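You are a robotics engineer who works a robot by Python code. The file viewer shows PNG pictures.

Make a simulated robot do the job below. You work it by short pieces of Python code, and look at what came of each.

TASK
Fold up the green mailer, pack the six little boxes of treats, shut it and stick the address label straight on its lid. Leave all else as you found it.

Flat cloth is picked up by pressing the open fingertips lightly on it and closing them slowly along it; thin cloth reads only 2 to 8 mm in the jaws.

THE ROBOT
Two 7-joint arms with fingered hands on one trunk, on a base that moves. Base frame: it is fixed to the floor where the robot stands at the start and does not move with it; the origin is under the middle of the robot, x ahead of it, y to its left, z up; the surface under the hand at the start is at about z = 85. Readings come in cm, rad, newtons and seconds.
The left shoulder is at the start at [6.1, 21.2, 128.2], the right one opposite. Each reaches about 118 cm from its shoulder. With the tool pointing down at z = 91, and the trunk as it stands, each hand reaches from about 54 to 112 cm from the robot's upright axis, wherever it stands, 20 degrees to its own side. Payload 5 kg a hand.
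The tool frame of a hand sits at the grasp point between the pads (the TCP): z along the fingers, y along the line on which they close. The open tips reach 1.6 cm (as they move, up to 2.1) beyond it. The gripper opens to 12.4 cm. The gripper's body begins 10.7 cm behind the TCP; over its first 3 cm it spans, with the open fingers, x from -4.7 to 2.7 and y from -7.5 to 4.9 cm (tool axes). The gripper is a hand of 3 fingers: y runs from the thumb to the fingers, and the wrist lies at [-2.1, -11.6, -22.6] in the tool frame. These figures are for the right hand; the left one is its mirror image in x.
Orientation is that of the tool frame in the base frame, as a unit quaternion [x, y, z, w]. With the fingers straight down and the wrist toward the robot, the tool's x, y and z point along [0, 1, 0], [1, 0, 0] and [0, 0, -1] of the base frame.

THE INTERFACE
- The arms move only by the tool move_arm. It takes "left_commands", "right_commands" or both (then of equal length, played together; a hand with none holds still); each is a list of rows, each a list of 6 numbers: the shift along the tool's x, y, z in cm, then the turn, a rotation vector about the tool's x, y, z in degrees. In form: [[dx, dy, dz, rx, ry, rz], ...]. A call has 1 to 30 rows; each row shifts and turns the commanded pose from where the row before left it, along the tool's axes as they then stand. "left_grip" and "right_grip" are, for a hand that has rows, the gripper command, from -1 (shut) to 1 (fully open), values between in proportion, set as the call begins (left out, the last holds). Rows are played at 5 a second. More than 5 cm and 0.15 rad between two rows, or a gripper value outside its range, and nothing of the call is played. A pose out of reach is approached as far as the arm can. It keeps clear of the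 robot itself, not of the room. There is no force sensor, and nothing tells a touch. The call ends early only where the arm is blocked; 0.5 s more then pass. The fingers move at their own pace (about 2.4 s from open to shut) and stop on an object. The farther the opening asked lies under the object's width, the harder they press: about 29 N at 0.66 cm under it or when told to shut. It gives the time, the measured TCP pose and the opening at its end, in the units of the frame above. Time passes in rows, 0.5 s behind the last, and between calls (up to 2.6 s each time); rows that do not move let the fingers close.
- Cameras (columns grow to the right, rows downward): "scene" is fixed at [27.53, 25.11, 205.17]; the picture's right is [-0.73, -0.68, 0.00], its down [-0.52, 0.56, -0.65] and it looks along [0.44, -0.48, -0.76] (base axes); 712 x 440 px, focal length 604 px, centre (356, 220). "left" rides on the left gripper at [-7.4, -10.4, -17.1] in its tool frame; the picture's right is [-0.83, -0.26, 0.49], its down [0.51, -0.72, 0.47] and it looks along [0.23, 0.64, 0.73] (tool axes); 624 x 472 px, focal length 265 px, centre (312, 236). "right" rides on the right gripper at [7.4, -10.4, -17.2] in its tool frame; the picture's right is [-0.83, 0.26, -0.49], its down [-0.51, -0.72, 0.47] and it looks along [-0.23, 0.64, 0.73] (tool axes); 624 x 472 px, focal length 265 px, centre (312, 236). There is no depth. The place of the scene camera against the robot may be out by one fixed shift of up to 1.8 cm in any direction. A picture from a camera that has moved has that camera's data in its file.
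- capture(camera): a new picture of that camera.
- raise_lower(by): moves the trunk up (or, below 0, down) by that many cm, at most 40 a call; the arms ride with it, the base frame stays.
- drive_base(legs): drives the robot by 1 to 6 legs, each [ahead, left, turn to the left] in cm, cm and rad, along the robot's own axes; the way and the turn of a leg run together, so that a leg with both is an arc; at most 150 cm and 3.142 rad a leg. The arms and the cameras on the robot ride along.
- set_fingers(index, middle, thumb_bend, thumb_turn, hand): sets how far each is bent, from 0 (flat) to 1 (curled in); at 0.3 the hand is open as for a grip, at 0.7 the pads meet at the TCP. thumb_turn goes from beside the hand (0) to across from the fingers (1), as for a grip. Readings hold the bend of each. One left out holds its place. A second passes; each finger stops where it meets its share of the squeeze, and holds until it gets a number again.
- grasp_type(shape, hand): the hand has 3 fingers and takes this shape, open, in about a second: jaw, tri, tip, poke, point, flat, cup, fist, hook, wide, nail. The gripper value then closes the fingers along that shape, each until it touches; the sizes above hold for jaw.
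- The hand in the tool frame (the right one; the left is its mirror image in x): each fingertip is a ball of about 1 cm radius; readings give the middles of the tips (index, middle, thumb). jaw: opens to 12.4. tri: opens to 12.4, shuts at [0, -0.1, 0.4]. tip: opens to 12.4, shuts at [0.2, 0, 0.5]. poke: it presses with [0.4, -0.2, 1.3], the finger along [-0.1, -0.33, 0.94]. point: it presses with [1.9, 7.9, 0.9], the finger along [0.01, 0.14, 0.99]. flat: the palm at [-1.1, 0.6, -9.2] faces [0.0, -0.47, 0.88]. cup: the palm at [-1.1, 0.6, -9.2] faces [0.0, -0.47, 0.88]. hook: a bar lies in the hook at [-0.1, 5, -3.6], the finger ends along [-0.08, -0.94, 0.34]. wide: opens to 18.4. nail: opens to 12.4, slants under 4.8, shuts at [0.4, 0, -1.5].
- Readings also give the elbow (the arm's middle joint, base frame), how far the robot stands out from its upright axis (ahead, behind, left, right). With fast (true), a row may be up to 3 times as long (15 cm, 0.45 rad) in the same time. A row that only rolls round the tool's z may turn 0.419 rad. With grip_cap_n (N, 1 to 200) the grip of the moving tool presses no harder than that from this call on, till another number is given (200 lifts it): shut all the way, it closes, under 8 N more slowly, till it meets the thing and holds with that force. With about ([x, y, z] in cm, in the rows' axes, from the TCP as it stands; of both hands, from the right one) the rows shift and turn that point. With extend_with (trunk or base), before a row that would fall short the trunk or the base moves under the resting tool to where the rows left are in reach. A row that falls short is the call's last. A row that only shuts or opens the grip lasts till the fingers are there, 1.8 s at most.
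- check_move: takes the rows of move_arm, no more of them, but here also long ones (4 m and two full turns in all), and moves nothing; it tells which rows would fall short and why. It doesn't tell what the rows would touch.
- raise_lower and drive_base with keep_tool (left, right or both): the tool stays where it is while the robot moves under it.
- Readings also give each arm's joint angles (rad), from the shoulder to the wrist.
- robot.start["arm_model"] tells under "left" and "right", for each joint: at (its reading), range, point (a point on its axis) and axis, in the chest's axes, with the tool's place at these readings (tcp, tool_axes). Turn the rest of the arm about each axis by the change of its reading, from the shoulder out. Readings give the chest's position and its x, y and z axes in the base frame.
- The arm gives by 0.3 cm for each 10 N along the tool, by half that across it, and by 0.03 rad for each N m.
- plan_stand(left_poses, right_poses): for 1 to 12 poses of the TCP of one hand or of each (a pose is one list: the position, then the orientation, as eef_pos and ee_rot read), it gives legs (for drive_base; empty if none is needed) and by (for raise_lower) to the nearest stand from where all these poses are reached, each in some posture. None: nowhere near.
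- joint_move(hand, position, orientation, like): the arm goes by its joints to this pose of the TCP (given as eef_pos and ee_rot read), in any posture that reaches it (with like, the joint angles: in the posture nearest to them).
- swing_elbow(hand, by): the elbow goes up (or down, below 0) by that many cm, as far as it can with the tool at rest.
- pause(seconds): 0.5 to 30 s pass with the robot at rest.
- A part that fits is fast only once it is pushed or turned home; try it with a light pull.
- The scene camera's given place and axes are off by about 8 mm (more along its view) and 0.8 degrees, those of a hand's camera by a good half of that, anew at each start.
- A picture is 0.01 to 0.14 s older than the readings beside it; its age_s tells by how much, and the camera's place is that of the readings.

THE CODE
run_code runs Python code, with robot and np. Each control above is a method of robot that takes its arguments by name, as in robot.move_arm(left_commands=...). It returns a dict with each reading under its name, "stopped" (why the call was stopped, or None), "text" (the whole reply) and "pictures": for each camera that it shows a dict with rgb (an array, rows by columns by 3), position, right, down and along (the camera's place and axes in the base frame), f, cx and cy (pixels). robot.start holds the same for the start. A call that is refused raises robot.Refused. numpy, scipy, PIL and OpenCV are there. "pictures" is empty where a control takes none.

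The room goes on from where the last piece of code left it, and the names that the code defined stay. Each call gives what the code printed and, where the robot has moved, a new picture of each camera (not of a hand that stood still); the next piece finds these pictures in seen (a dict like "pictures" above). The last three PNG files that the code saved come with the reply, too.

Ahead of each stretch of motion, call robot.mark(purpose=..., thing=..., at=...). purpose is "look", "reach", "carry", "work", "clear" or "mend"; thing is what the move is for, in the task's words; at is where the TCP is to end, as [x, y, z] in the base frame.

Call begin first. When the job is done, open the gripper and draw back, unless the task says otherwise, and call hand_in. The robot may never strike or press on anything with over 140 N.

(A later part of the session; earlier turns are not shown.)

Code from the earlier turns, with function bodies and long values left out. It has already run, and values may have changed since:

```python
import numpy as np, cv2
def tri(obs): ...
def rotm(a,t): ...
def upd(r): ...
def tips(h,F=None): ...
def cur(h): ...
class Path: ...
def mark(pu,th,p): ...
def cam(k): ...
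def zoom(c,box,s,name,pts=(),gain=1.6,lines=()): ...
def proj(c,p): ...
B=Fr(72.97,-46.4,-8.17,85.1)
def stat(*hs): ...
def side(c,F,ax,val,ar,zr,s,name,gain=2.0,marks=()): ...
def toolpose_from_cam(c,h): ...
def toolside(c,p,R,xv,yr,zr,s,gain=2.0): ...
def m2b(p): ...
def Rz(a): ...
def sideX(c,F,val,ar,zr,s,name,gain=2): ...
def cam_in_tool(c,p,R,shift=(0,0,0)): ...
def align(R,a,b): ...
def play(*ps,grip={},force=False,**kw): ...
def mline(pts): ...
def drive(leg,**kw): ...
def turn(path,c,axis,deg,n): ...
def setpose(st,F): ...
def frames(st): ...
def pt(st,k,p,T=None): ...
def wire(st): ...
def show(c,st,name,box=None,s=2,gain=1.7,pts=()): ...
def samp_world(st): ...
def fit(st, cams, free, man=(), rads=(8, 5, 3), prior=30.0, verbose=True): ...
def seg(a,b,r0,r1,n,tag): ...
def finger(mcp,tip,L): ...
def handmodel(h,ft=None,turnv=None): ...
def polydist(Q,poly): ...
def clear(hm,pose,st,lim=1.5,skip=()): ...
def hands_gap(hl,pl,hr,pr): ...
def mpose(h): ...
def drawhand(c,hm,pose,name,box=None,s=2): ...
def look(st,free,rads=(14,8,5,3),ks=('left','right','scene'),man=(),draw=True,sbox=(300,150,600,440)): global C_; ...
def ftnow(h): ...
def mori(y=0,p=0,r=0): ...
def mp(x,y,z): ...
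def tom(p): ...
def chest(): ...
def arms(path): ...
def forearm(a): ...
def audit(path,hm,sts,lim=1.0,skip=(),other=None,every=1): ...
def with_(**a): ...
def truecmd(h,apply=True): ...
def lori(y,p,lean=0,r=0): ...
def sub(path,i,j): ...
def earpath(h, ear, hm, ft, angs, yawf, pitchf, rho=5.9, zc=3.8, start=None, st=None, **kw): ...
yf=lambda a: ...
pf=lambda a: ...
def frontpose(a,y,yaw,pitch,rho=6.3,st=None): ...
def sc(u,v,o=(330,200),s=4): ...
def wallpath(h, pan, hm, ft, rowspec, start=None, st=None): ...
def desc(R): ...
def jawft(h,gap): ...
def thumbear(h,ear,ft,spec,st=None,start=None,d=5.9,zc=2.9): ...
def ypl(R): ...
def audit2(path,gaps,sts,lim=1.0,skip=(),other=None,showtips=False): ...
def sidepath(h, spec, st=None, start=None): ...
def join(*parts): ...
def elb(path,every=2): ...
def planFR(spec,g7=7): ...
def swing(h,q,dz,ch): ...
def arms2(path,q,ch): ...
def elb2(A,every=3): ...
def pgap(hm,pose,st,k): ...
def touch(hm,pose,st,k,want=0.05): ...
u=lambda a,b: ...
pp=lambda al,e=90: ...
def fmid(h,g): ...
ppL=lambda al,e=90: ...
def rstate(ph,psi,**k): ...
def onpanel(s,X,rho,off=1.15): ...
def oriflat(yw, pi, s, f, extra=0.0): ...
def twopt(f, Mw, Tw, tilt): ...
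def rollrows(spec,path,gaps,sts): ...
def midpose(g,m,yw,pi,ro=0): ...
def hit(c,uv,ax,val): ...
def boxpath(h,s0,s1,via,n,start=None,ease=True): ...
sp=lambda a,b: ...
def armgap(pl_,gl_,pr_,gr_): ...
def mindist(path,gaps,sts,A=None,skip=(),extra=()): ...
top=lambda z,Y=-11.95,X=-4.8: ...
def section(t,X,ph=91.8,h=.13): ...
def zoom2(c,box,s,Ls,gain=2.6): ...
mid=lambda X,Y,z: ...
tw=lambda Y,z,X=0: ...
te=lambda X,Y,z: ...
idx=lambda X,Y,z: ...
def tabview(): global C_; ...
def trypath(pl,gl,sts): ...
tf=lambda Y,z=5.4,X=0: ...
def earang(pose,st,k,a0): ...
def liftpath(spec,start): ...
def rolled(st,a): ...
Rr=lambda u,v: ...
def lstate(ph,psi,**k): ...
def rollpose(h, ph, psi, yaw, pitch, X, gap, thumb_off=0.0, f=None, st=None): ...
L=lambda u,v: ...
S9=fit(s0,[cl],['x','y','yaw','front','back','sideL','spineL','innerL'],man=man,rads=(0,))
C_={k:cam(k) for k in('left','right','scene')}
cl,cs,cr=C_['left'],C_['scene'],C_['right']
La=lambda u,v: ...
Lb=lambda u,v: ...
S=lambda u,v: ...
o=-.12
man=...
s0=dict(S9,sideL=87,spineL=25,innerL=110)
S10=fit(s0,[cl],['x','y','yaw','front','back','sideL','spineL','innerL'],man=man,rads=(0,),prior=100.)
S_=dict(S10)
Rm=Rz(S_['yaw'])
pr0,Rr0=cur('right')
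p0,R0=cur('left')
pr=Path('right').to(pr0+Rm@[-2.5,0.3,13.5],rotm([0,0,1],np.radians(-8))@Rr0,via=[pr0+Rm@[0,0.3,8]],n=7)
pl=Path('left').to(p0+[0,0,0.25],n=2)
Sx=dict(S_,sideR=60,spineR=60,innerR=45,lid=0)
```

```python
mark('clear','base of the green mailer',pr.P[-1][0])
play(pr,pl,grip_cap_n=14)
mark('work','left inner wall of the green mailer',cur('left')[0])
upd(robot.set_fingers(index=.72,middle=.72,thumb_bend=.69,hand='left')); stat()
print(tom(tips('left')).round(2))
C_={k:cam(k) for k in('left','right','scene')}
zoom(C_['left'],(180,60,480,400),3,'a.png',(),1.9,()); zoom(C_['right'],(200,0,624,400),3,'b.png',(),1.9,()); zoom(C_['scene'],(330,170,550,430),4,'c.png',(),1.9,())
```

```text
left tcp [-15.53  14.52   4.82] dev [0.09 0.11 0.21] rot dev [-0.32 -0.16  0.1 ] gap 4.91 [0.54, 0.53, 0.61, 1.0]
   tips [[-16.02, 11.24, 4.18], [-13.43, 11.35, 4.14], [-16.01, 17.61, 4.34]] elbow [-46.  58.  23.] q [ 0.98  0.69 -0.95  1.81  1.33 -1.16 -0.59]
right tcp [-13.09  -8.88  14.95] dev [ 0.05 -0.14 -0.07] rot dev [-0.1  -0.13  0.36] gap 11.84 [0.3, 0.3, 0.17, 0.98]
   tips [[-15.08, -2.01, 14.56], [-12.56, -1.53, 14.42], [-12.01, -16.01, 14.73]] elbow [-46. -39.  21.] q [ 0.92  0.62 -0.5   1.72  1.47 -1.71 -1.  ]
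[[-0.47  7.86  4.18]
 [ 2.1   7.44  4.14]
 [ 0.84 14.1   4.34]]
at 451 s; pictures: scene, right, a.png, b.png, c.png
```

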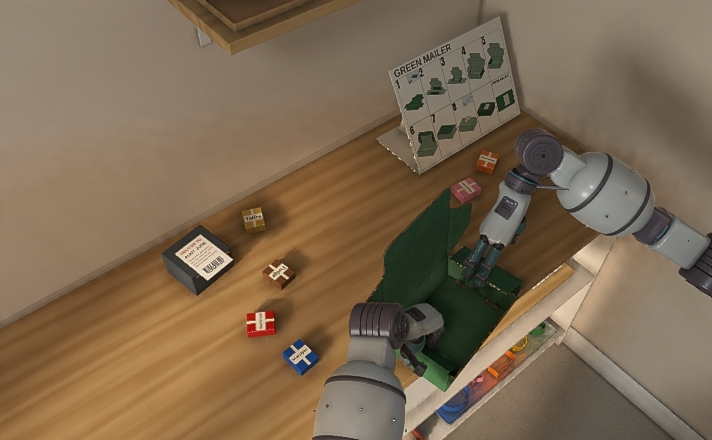

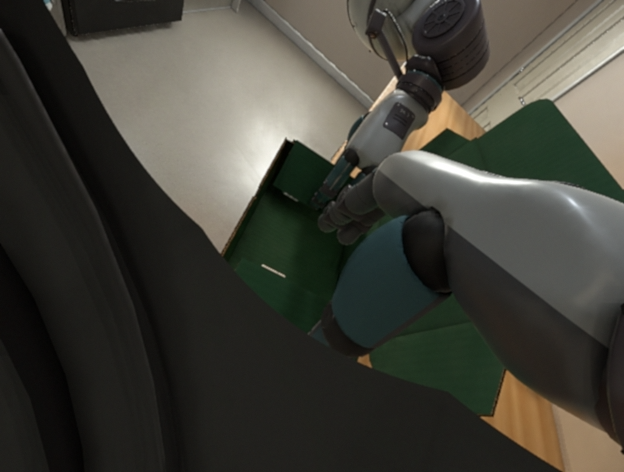

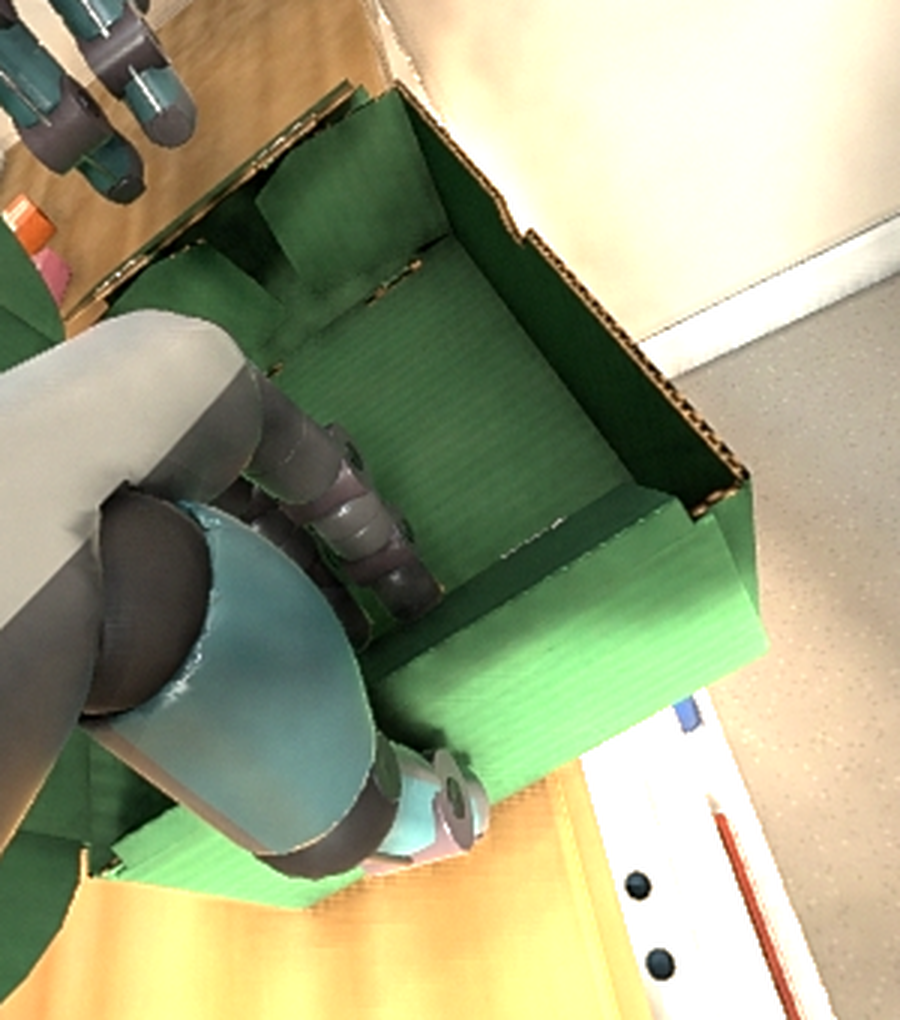

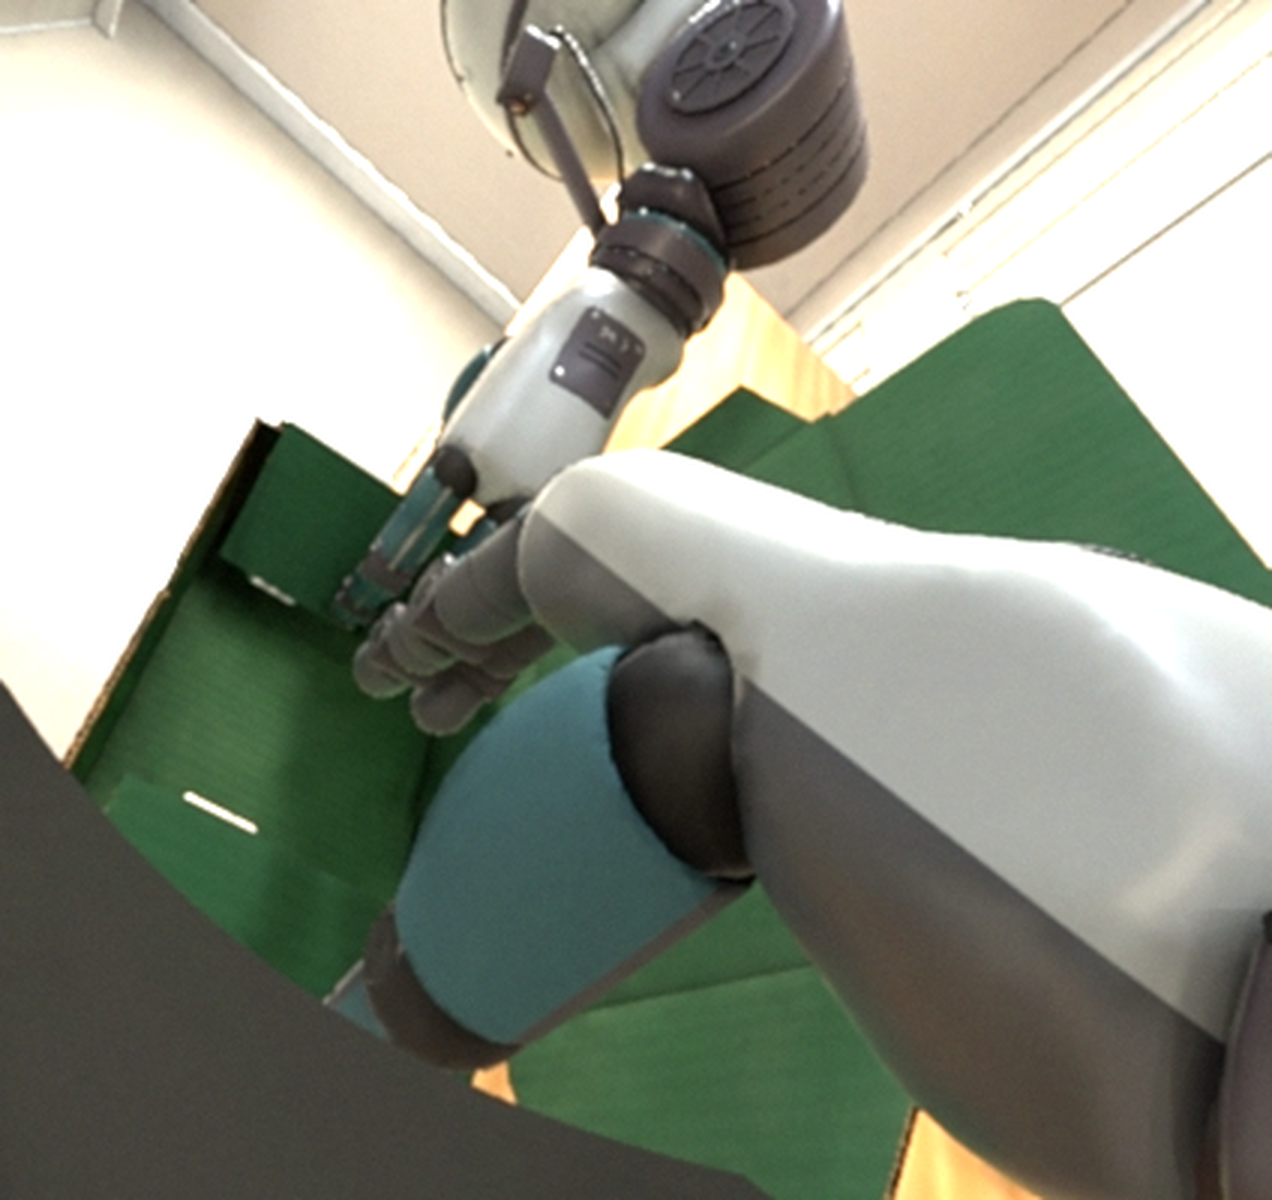

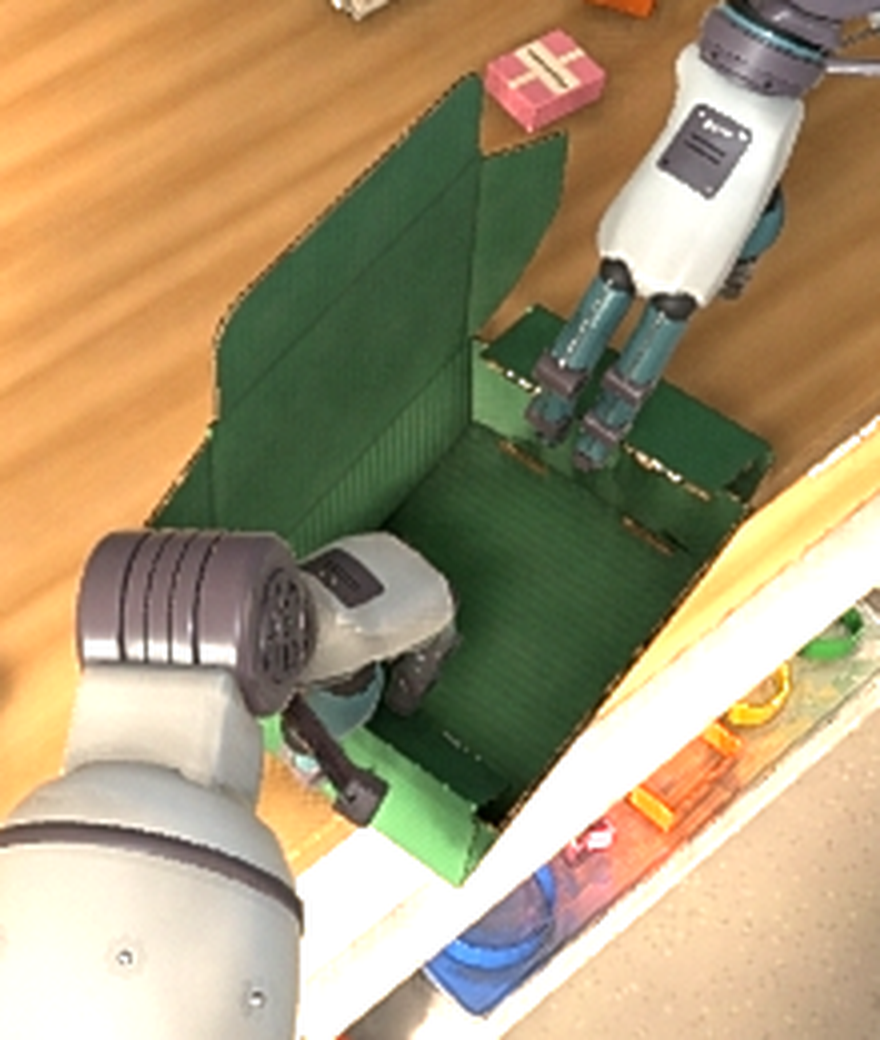

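```python
S11=look(dict(S10,earFL=89,earBL=89,lid=0,spineR=50,innerR=50,sideR=56),['x','y','yaw','lid','sideR','innerR'],ks=('left','scene'),rads=(6,4,3),draw=False)
S11=dict(S11,x=S10['x'],y=S10['y']+0.1,yaw=S10['yaw']); S_=dict(S11); Rm=Rz(S_['yaw'])
St=dict(S11,x=-6.0,y=2.8,yaw=0.)
p0,R0=cur('left')
pl,sts=boxpath('left',S11,St,[],9,start=(p0+[0,0,0.28],R0)); pl.P[0]=(p0,R0); pl.P.insert(1,(p0+[0,0,0.28],R0)); sts.insert(0,S11)
hL=handmodel('left',ftnow('left'),1.0)
fS=np.array([[.75,.56,.63],[-1.5,.2,.23],[-.05,-.71,.3]]); hRs=handmodel('right',fS,1.0)
S_=dict(St); Rm=Rz(0)
for yw,pi,ln in [(90,12,15),(80,12,15),(70,12,15),(60,10,15),(70,5,20),(45,5,15),(90,12,22)]:
  for X in (-5,-6):
    R=lori(yw,pi,ln); p=mp(X,12.5,9.7)-R@fS[0]
    pr=Path('right').to(p+[0,-3,5],R,n=10).to(p,n=3); A=arms(pr)
    print(yw,pi,ln,X,hands_gap(hL,pl.P[-1],hRs,(p,R)),armgap(pl,[4.6],pr,[0])[-1],'m %.2f q6 %.2f'%(min(a[4] for a in A),min(abs(a[2][5]) for a in A)),A[-1][2].round(1),clear(hRs,(p,R),St,1.0),tom(fS@R.T+p).round(1)[1:].tolist())
```

```text
135 pts, med res 0.52; x -13.91(0.0), y 3.94(0.0), yaw 12.56(0.2), lid 3.19(0.7), sideR 46.53(1.0), innerR 75.22(5.4)
90 12 15 -5 (1.5, 'palm', 'middle1') (1.5, 'palm', 'middle1') m 0.31 q6 1.29 [ 0.8  0.3 -0.6  1.8  1.1 -1.3 -0.9] innerL/indexT 0.1 spineL/indexT 0.1 earFL/indexT 0.7 sideL/indexT 0.8 innerL/thumbT 0.9 spineL/thumbT 0.9 [[-2.9, 12.1, 10.6], [-4.2, 11.2, 10.0]]
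90 12 15 -6 (2.4, 'palm', 'middle1') (2.4, 'palm', 'middle1') m 0.31 q6 1.29 [ 0.8  0.3 -0.6  1.8  1.1 -1.3 -0.9] innerL/indexT 0.1 spineL/indexT 0.1 earFL/indexT 0.8 sideL/indexT 0.8 innerL/thumbT 0.9 spineL/thumbT 0.9 [[-3.9, 12.1, 10.6], [-5.2, 11.2, 10.0]]
80 12 15 -5 (1.2, 'palm', 'middle1') (1.1, 'palm', 'middle1') m 0.31 q6 1.20 [ 0.8  0.3 -0.6  1.8  1.  -1.2 -0.8] innerL/indexT 0.1 spineL/indexT 0.1 earFL/indexT 0.7 sideL/indexT 0.8 innerL/thumbT 0.9 spineL/thumbT 0.9 [[-3.0, 11.7, 10.6], [-4.5, 11.1, 9.9]]
80 12 15 -6 (2.1, 'palm', 'middle1') (2.1, 'palm', 'middle1') m 0.31 q6 1.21 [ 0.7  0.4 -0.6  1.9  1.  -1.2 -0.8] innerL/indexT 0.1 spineL/indexT 0.1 earFL/indexT 0.8 sideL/indexT 0.8 innerL/thumbT 0.9 spineL/thumbT 0.9 [[-4.0, 11.7, 10.6], [-5.5, 11.1, 9.9]]
70 12 15 -5 (1.0, 'palm', 'middle1') (0.9, 'palm', 'middle1') m 0.31 q6 1.14 [ 0.7  0.3 -0.6  1.9  0.9 -1.1 -0.6] innerL/indexT 0.1 spineL/indexT 0.1 earFL/indexT 0.7 sideL/indexT 0.8 innerL/thumbT 0.9 spineL/thumbT 0.9 [[-3.2, 11.3, 10.5], [-4.7, 11.0, 9.8]]
70 12 15 -6 (1.9, 'palm', 'middle1') (1.9, 'palm', 'middle1') m 0.31 q6 1.14 [ 0.7  0.3 -0.6  1.9  0.9 -1.1 -0.6] innerL/indexT 0.1 spineL/indexT 0.1 earFL/indexT 0.8 sideL/indexT 0.8 innerL/thumbT 0.9 spineL/thumbT 0.9 [[-4.2, 11.3, 10.5], [-5.7, 11.0, 9.8]]
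60 10 15 -5 (0.7, 'palm', 'middle1') (0.6, 'palm', 'middle1') m 0.31 q6 1.12 [ 0.7  0.3 -0.6  2.   0.7 -1.1 -0.4] innerL/indexT 0.1 spineL/indexT 0.1 earFL/indexT 0.7 sideL/indexT 0.8 innerL/thumbT 0.9 spineL/thumbT 0.9 [[-3.4, 11.0, 10.5], [-5.0, 11.0, 9.8]]
60 10 15 -6 (1.7, 'palm', 'middle1') (1.6, 'palm', 'middle1') m 0.31 q6 1.13 [ 0.6  0.3 -0.6  2.   0.7 -1.1 -0.4] innerL/indexT 0.1 spineL/indexT 0.1 earFL/indexT 0.8 sideL/indexT 0.8 innerL/thumbT 0.9 spineL/thumbT 0.9 [[-4.4, 11.0, 10.5], [-6.0, 11.0, 9.8]]
70 5 20 -5 (1.4, 'palm', 'middle1') (1.3, 'palm', 'middle1') m 0.31 q6 1.18 [ 0.7  0.3 -0.6  1.9  0.7 -1.2 -0.5] innerL/indexT 0.1 spineL/indexT 0.1 earFL/indexT 0.7 sideL/indexT 0.8 [[-3.3, 11.4, 10.7], [-4.8, 11.0, 10.0]]
70 5 20 -6 (2.3, 'palm', 'middle1') (2.2, 'palm', 'middle1') m 0.31 q6 1.19 [ 0.7  0.4 -0.6  2.   0.7 -1.2 -0.5] innerL/indexT 0.1 spineL/indexT 0.1 earFL/indexT 0.8 sideL/indexT 0.8 [[-4.3, 11.4, 10.7], [-5.8, 11.0, 10.0]]
45 5 15 -5 (0.3, 'palm', 'middle1') (0.1, 'palm', 'middle1') m 0.31 q6 1.21 [ 0.6  0.3 -0.6  2.   0.4 -1.2 -0.1] innerL/indexT 0.1 spineL/indexT 0.1 earFL/indexT 0.7 sideL/indexT 0.8 innerL/thumbT 0.9 spineL/thumbT 0.9 [[-3.8, 10.6, 10.4], [-5.4, 11.0, 9.8]]
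45 5 15 -6 (1.2, 'palm', 'middle1') (1.0, 'palm', 'middle1') m 0.31 q6 1.21 [ 0.6  0.3 -0.6  2.   0.4 -1.2 -0. ] innerL/indexT 0.1 spineL/indexT 0.1 earFL/indexT 0.8 sideL/indexT 0.8 innerL/thumbT 0.9 spineL/thumbT 0.9 [[-4.8, 10.6, 10.4], [-6.4, 11.0, 9.8]]
90 12 22 -5 (2.1, 'thumb1', 'middle2') (1.8, 'thumb1', 'middle2') m 0.31 q6 1.22 [ 0.8  0.4 -0.6  1.8  1.1 -1.2 -1. ] innerL/indexT 0.1 spineL/indexT 0.1 earFL/indexT 0.7 sideL/indexT 0.8 innerL/thumbT 0.9 spineL/thumbT 0.9 [[-3.0, 12.1, 10.8], [-4.3, 11.2, 10.1]]
90 12 22 -6 (3.0, 'thumb1', 'middle2') (2.8, 'thumb1', 'middle2') m 0.31 q6 1.22 [ 0.8  0.4 -0.6  1.9  1.1 -1.2 -1. ] innerL/indexT 0.1 spineL/indexT 0.1 earFL/indexT 0.8 sideL/indexT 0.8 innerL/thumbT 0.9 spineL/thumbT 0.9 [[-4.0, 12.1, 10.8], [-5.3, 11.2, 10.1]]
at 451 s; pictures: scene
```

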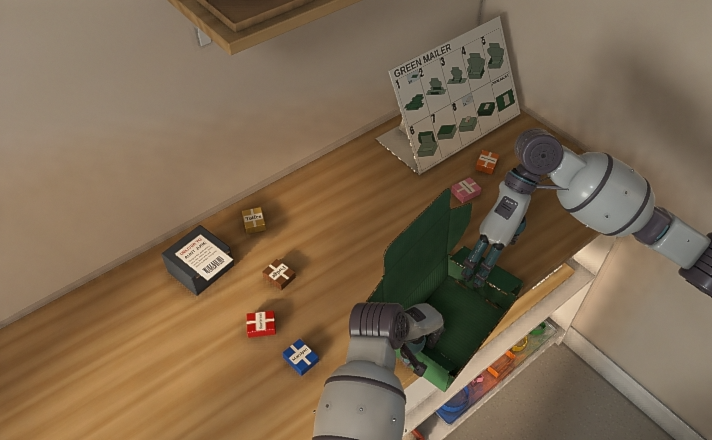

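```python
Rp=lori(90,12,18); pP=mp(-5.7,12.5,9.7)-Rp@fS[0]
pr0,Rr0=cur('right')
pr=Path('right').wait(2).to(pP+[-1,-6,4.0],Rp,via=[pr0+[-1.5,3,1]],n=11)
gr=list(np.clip(12.4-np.arange(len(pr.P))*0.9,0,12.4))
print(armgap(pl,[4.6],pr,gr)); trypath(pr,gr,sts); A=arms(pl); print(min(a[4] for a in A))
ok=min(g[0] for g in armgap(pl,[4.6],pr,gr))>3
if ok:
    mark('carry','green mailer',pl.P[-1][0])
    play(pl,pr,grip={'right':-1}); stat()
    S12=look(dict(St,yaw=2),['x','y','yaw','front','back','lid','sideR'],ks=('left','scene'))
```

```text
[(9.7, 'middle1', 'middleT'), (10.1, 'middle1', 'middleT'), (10.3, 'index1', 'middle2'), (9.0, 'index1', 'middle2'), (7.6, 'index1', 'middle2'), (6.4, 'index1', 'middle2'), (5.3, 'index1', 'middle2'), (4.6, 'index1', 'middle2'), (4.1, 'index1', 'middle3'), (3.7, 'index1', 'middle3'), (3.3, 'index1', 'middleT'), (2.5, 'index1', 'middleT'), (1.8, 'index1', 'middleT'), (1.4, 'index1', 'middleT')]
n 13 margin 0.31 min|q6| 1.33 q [ 0.8  0.4 -0.5  1.9  1.2 -1.3 -0.9] el [-48. -31.  14.] step 1.6 2.0 d [7.2 7.1 7.  6.8 5.9 5.7 6.  6.4 6.4 6.  5.7 5.7 5.7 5.5]
0.6951150282577463
at 451 s; pictures: none, as the robot has not moved
```

```python
pr=Path('right').wait(2).to(pP+[-4,-4.5,4.0],Rp,via=[pr0+[-4,3,1]],n=11)
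G=armgap(pl,[4.6],pr,gr); print([g[0] for g in G]); trypath(pr,gr,sts)
if min(g[0] for g in G)>3:
    mark('carry','green mailer',pl.P[-1][0])
    play(pl,pr,grip={'right':-1}); stat()
    S12=look(dict(St,yaw=2),['x','y','yaw','front','back','lid','sideR'],ks=('left','scene'))
```

```text
[9.7, 10.1, 10.3, 9.0, 7.8, 6.7, 6.0, 5.6, 5.5, 5.5, 5.4, 5.0, 4.7, 4.4]
n 13 margin 0.31 min|q6| 1.32 q [ 0.8  0.4 -0.5  2.   1.2 -1.3 -0.9] el [-49. -31.  13.] step 1.8 2.0 d [7.2 7.1 7.  6.7 6.  5.8 6.  5.9 5.6 5.4 5.2 5.1 4.9 4.8]
left tcp [-5.39 13.55  4.83] dev [ 0.05 -0.03 -0.06] rot dev [-0.45 -0.25 -0.14] gap 4.65 [0.55, 0.55, 0.62, 1.0]
   tips [[-6.57, 10.59, 4.08], [-3.92, 10.28, 4.16], [-5.1, 16.56, 4.27]] elbow [-39.  51.  24.] q [ 1.13  0.52 -0.95  1.43  1.49 -1.3  -0.98]
right tcp [-15.13   9.99  14.25] dev [ 0.01 -0.13 -0.16] rot dev [-0.15  0.02  0.29] gap 7.21 [0.61, 0.59, 0.33, 0.97]
   tips [[-15.88, 12.37, 13.94], [-13.79, 12.65, 14.71], [-14.6, 3.4, 12.64]] elbow [-49. -31.  13.] q [ 0.76  0.44 -0.53  1.97  1.17 -1.33 -0.88]
199 pts, med res 0.39; x -6.76(0.0), y 3.30(0.0), yaw -3.04(0.1), front 84.02(0.3), back 82.80(0.9), lid 3.40(1.2), sideR 42.54(0.6)
at 455 s; pictures: scene, right, left, a.png, b.png, c.png
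```

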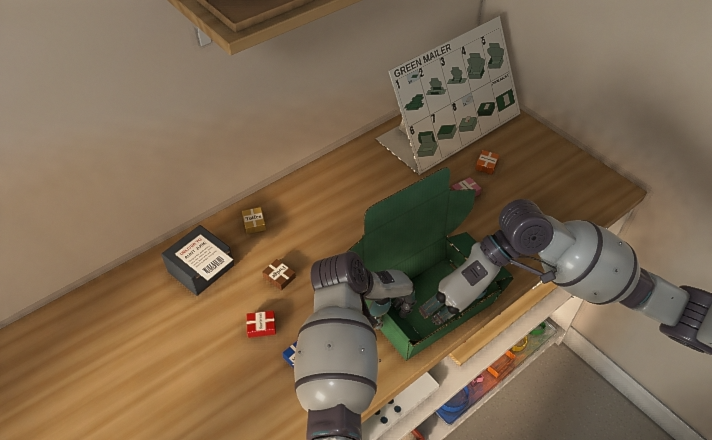

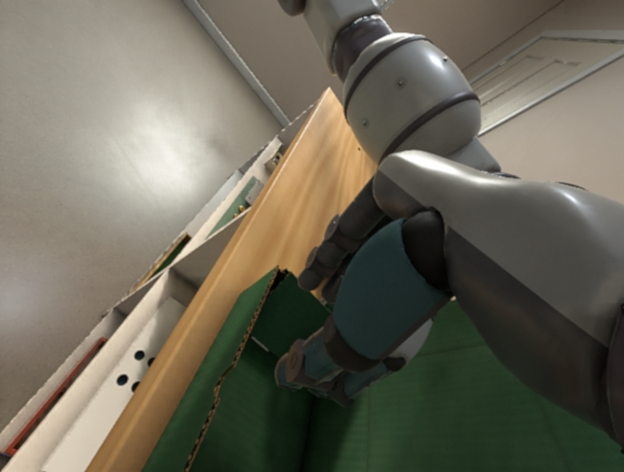

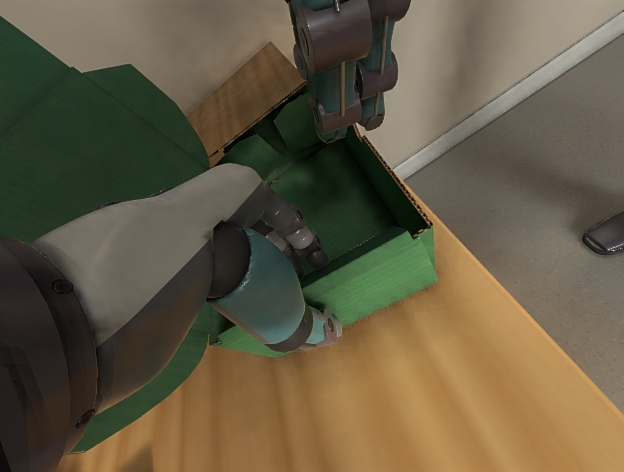

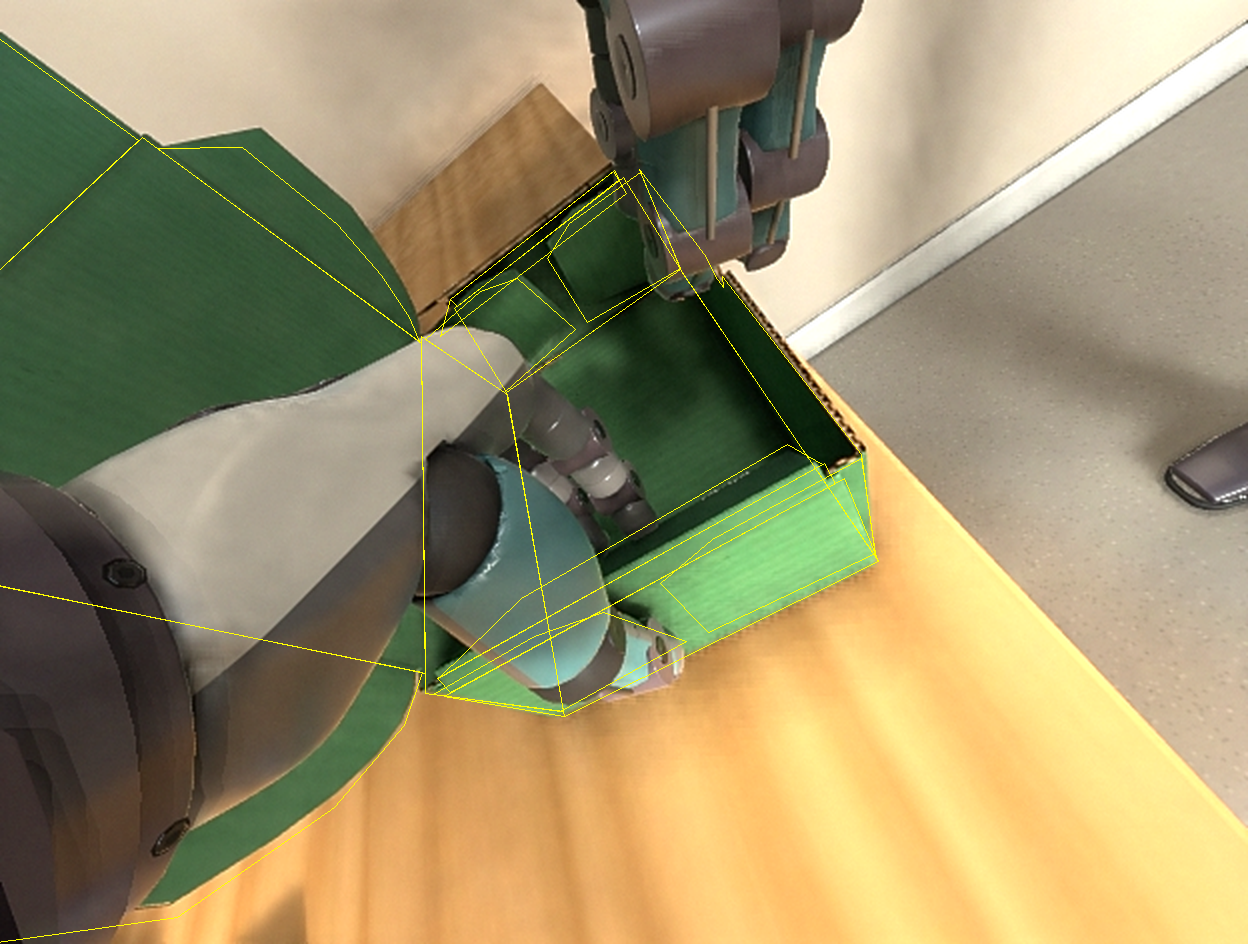

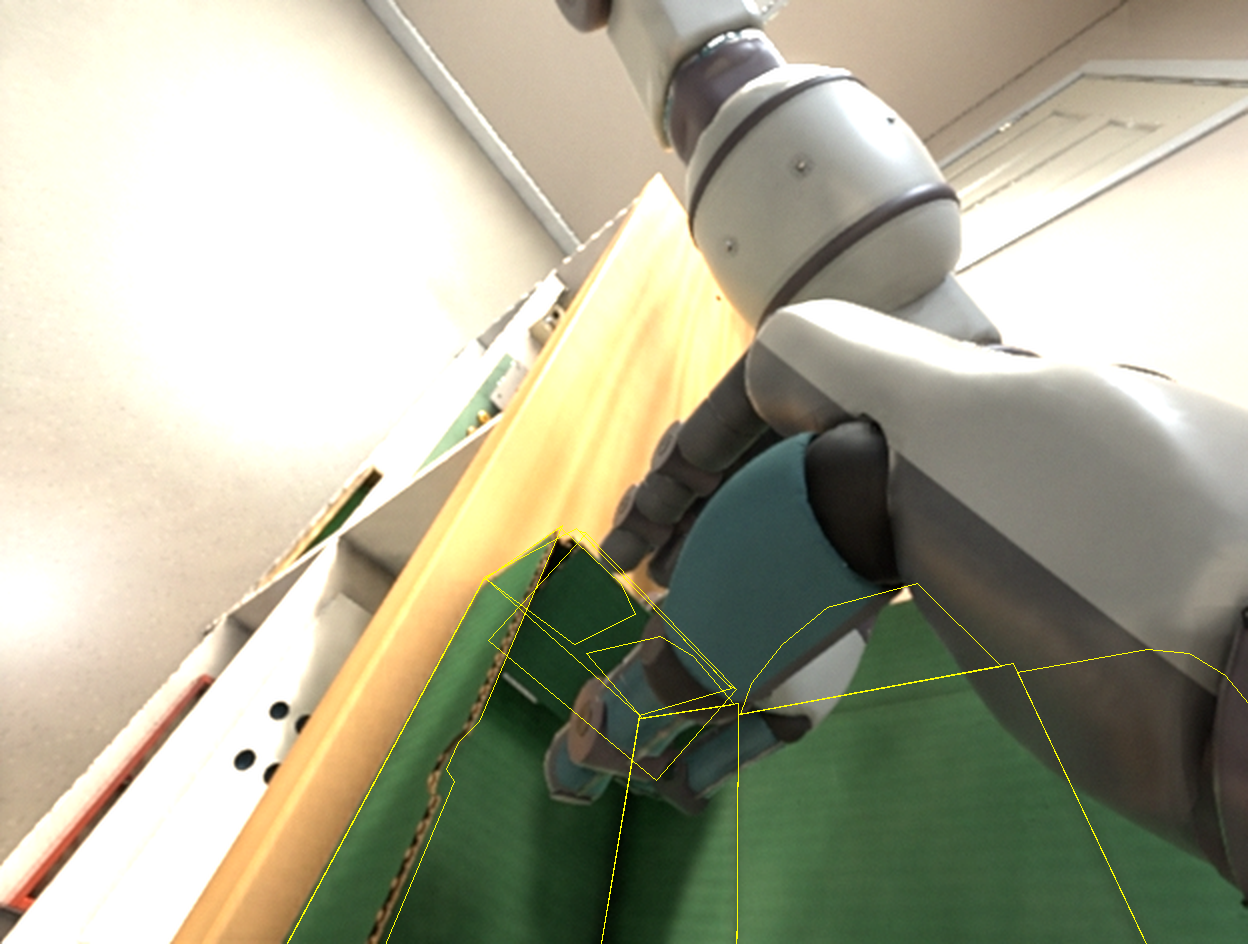

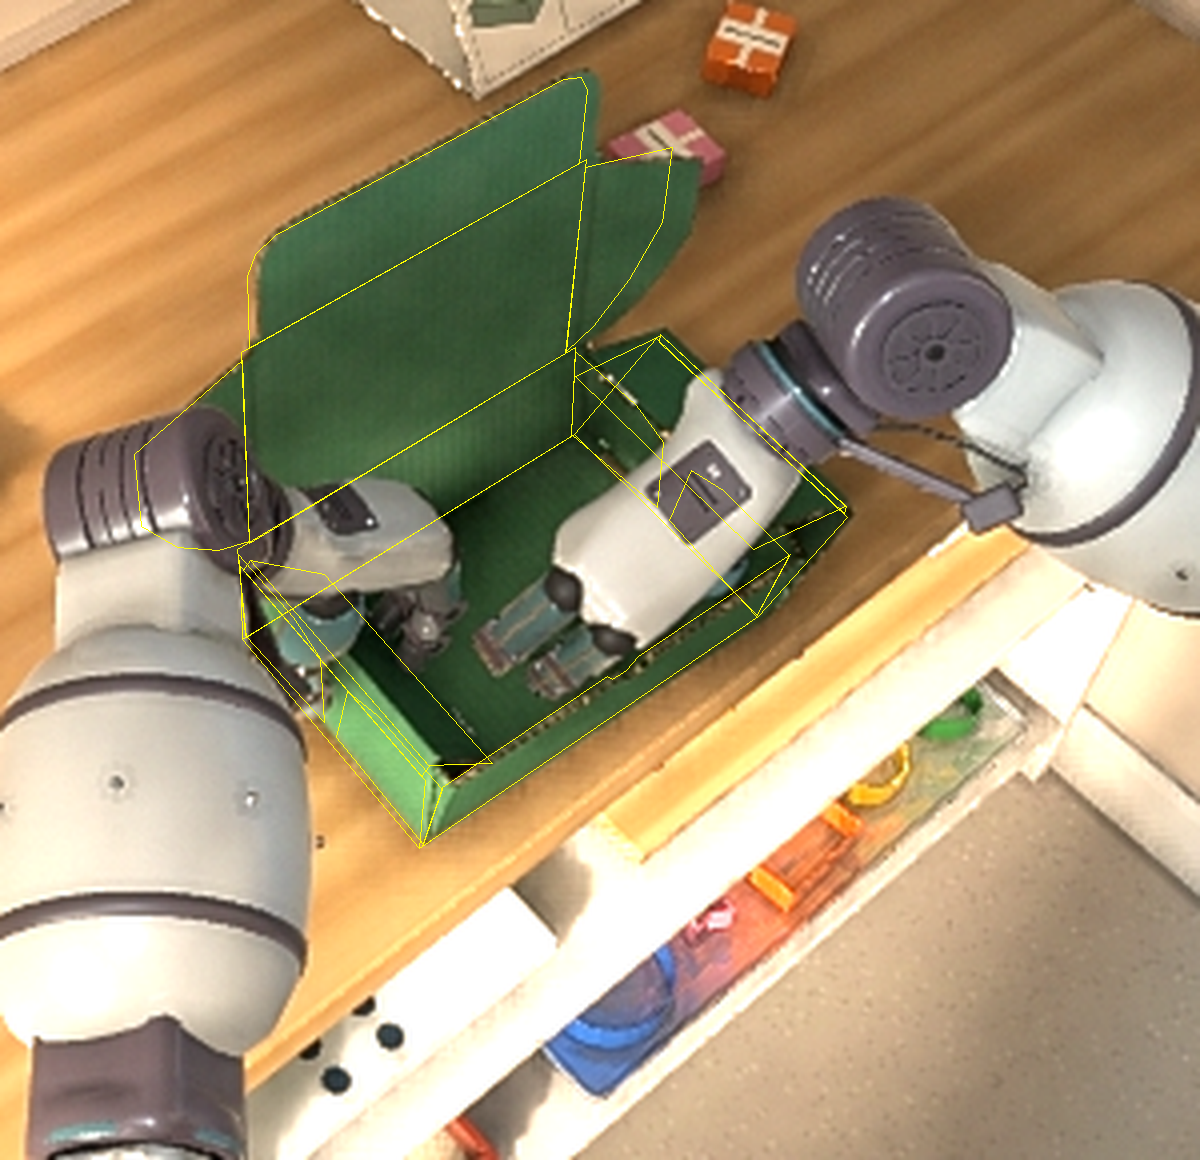

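```python
print(ftnow('right').round(2)); print(ftnow('left').round(2))
t=robot.check_move(right_commands=[[0.]*6]); print(t['text'][:1500])
cl,cs,cr=C_['left'],C_['scene'],C_['right']
zoom(cl,(350,190,450,300),11,'a.png',(),2.2,())
zoom(cl,(195,305,295,375),12,'b.png',(),2.2,())
zoom(cr,(220,240,400,430),6,'c.png',(),2.2,())
```

```text
[[ 0.74  0.5   0.45]
 [-1.52  0.61  0.36]
 [-0.05 -2.34  0.33]]
[[-1.02  2.93  0.75]
 [ 1.57  3.13  0.76]
 [ 0.04 -3.09  0.51]]
every row is in reach
right fingertips at the last pose, as now bent (base frame): [[58.9, -33.7, 98.8], [61.0, -33.9, 99.6], [59.4, -36.6, 98.6]]
at 457 s; pictures: scene, right, a.png, b.png, c.png
```

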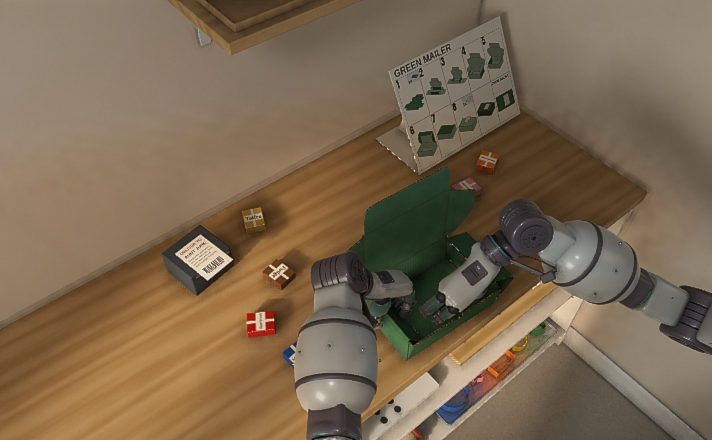

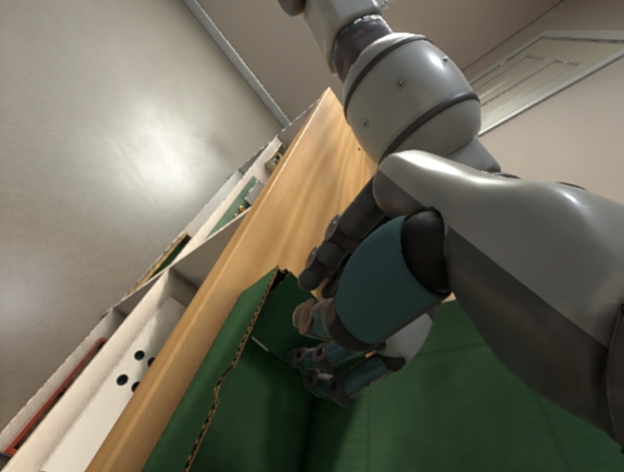

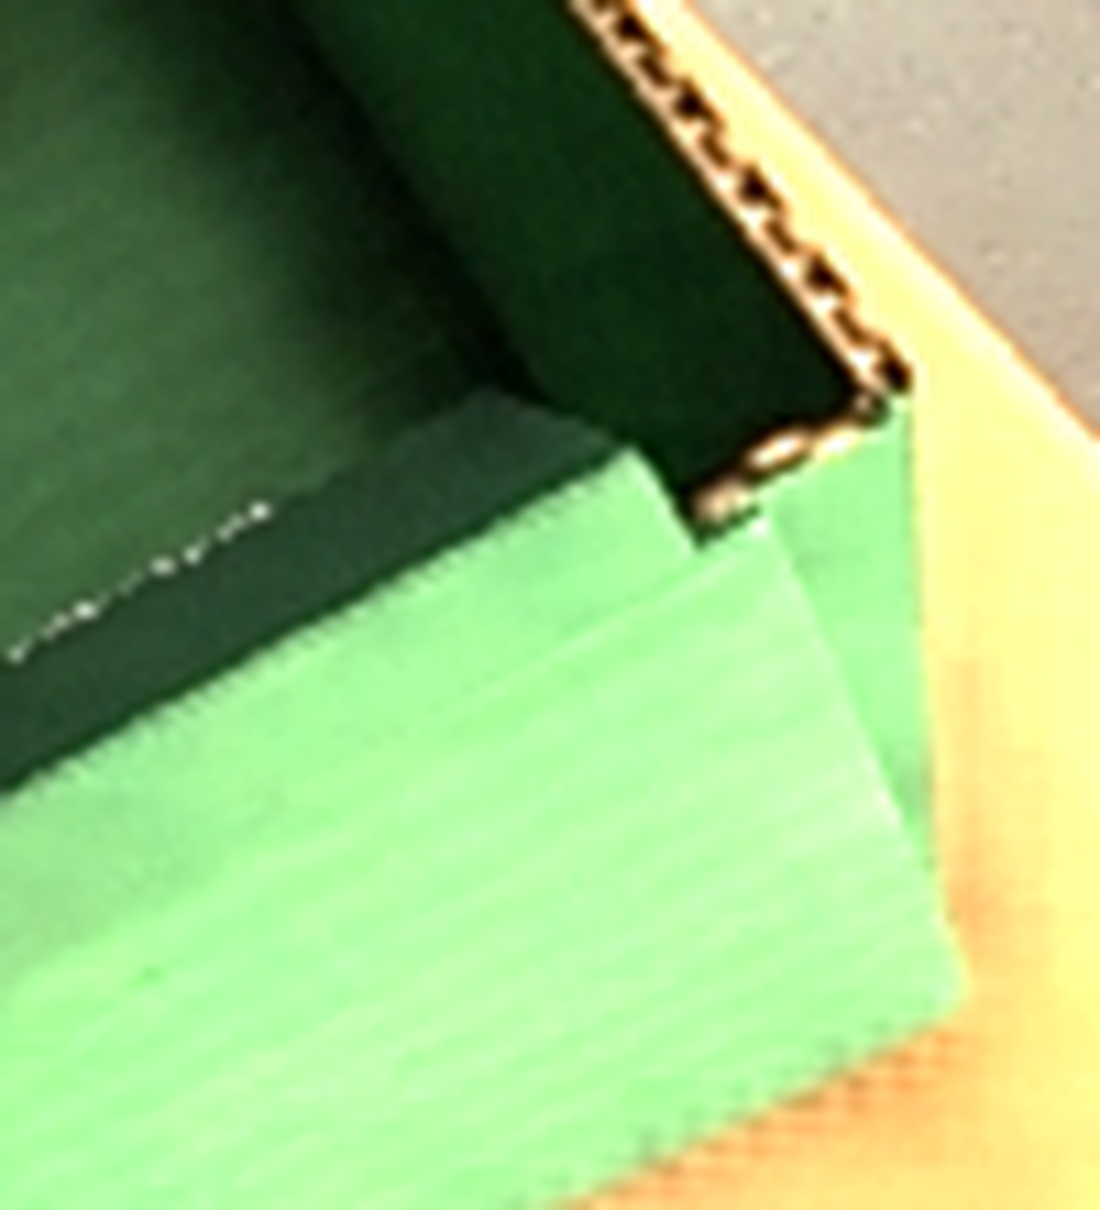

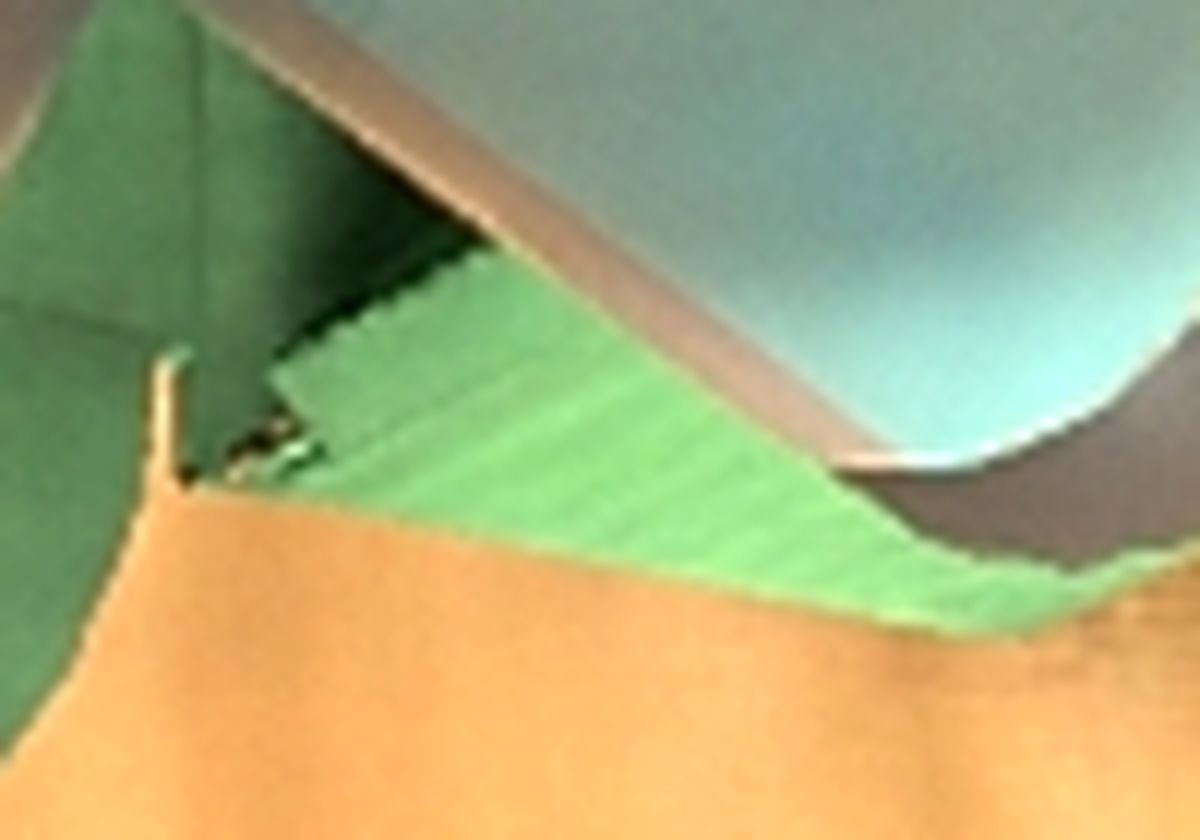

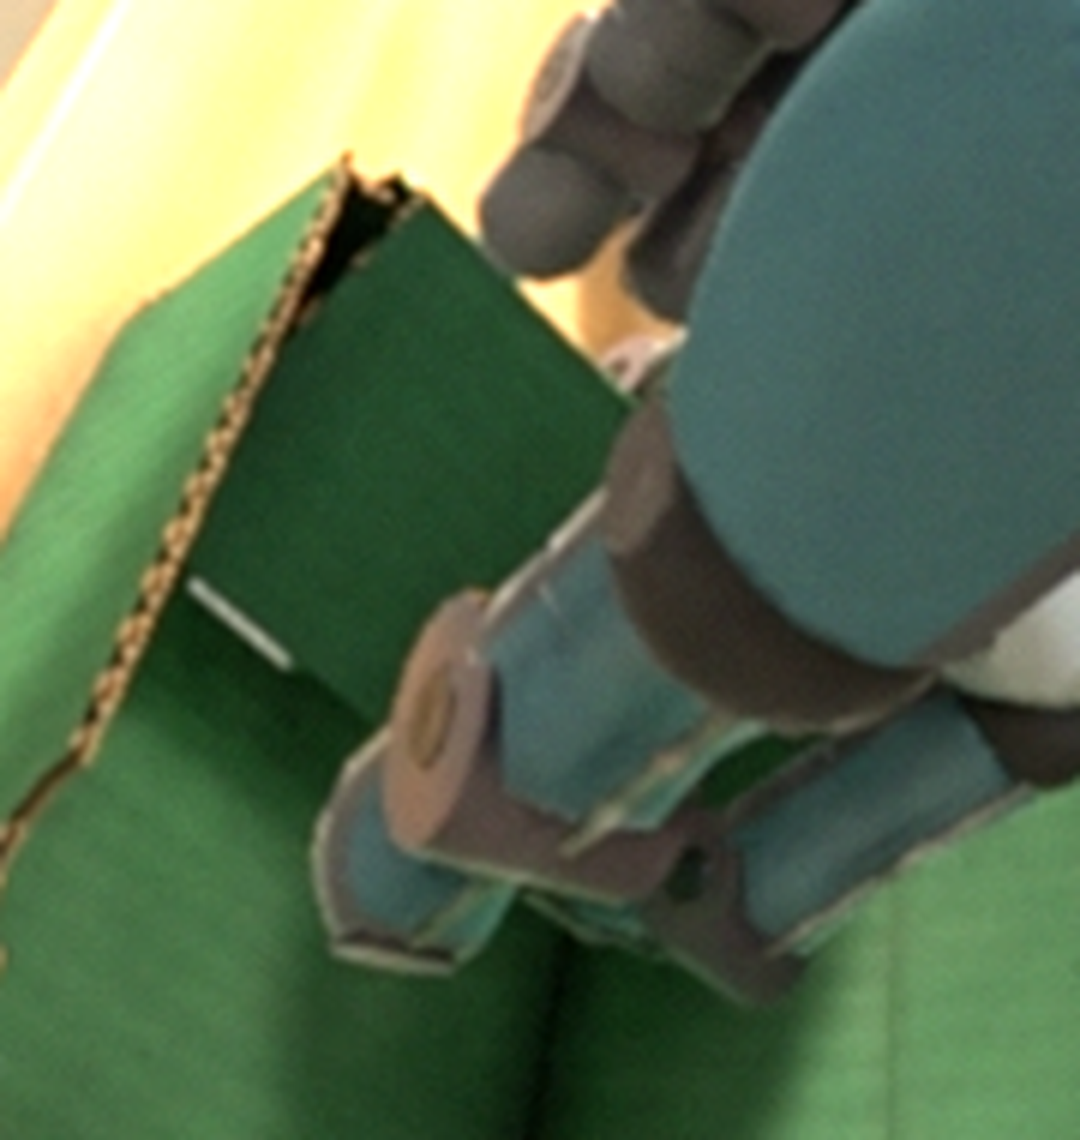

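```python
Rc=lambda u,v:np.array([220+u/6,240+v/6])
man=[(cl,'front',(-15.9,12.6,o),La(910,385)),(cl,'sideL',(-8.15,12.75,o),La(970,990)),(cl,'sideL',(-8.15,20.6,o),La(765,525)),(cl,'spineL',(-7.85,21.35,o),La(632,452)),(cl,'spineL',(-7.85,20.6,o),La(703,550)),(cl,'innerL',(-7.55,28.95,o),La(495,385)),
(cl,'sideL',(8.15,12.75,o),Lb(1005,637)),(cl,'spineL',(7.85,20.6,o),Lb(328,452)),(cl,'spineL',(7.85,21.35,o),Lb(270,372)),(cl,'back',(16.05,12.6,o),Lb(178,490))]
S13=fit(dict(S12),[cl],['x','y','yaw','front','back','sideL','spineL','innerL'],man=man,rads=(0,),prior=100.)
for c,k,p,uv in man: print(k,p,(proj(c,B.w(pt(S13,k,p)))-uv).round(1))
S_=dict(S13); Rm=Rz(S_['yaw'])
print(clear(handmodel('left',ftnow('left'),1.0),mpose('left'),S13,1)); print(tom(tips('left')).round(2))
for nm,a,b in (('ridge',La(632,452),Rc(425,195)),('sidetop',La(765,525),Rc(398,177)),('fronttop',La(905,380),Rc(348,155))):
    p,r=tri([(cl,*a),(cr,*b)]); print(nm,tom(B.l(p)).round(2),r)
for k,p in (('sideL',(0,20.6)),('spineL',(0,21.35)),('innerL',(0,28.95)),('earFL',(-15.35,17.8)),('earBL',(15.35,17.8))): print(k,tom(pt(S13,k,p)).round(2))
```

```text
0 pts, med res 0.41; x -6.74(0.0), y 3.06(0.0), yaw -3.42(0.1), front 82.61(0.3), back 82.11(0.5), sideL 88.76(0.3), spineL 37.46(6.3), innerL 105.49(6.1)
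front (-15.9, 12.6, -0.12) [0.1 0.2]
sideL (-8.15, 12.75, -0.12) [-0.6  0.6]
sideL (-8.15, 20.6, -0.12) [-0.5  0.4]
spineL (-7.85, 21.35, -0.12) [ 0.8 -1.3]
spineL (-7.85, 20.6, -0.12) [ 0.2 -0.3]
innerL (-7.55, 28.95, -0.12) [-0.6  0.2]
sideL (8.15, 12.75, -0.12) [ 2.2 -1. ]
spineL (7.85, 20.6, -0.12) [0.8 0.4]
spineL (7.85, 21.35, -0.12) [-0.5 -0.1]
back (16.05, 12.6, -0.12) [-0. -0.]
sideL/thumbT -0.3 earBL/thumbT -0.1 innerL/indexT -0.0 innerL/middleT 0.1 sideL/thumb3 0.1 earBL/thumb3 0.4 sideL/thumb2 0.6 spineL/thumb2 0.6
[[-0.28  7.53  4.08]
 [ 2.38  7.37  4.16]
 [ 0.83 13.57  4.27]]
ridge [-7.74 12.3   8.16] [array([-1.2,  0.1]), array([-0.4, -0.5])]
sidetop [-8.11 12.78  7.6 ] [array([-2. ,  0.2]), array([-0.6, -0.8])]
fronttop [-9.22 12.34  7.5 ] [array([-1.7,  0.3]), array([-0.5, -0.8])]
sideL [ 0.   12.92  7.95]
spineL [ 0.   12.48  8.55]
innerL [0.   7.77 2.59]
earFL [-3.82 12.59  7.92]
earBL [ 3.89 12.59  7.96]
at 457 s; pictures: scene
```

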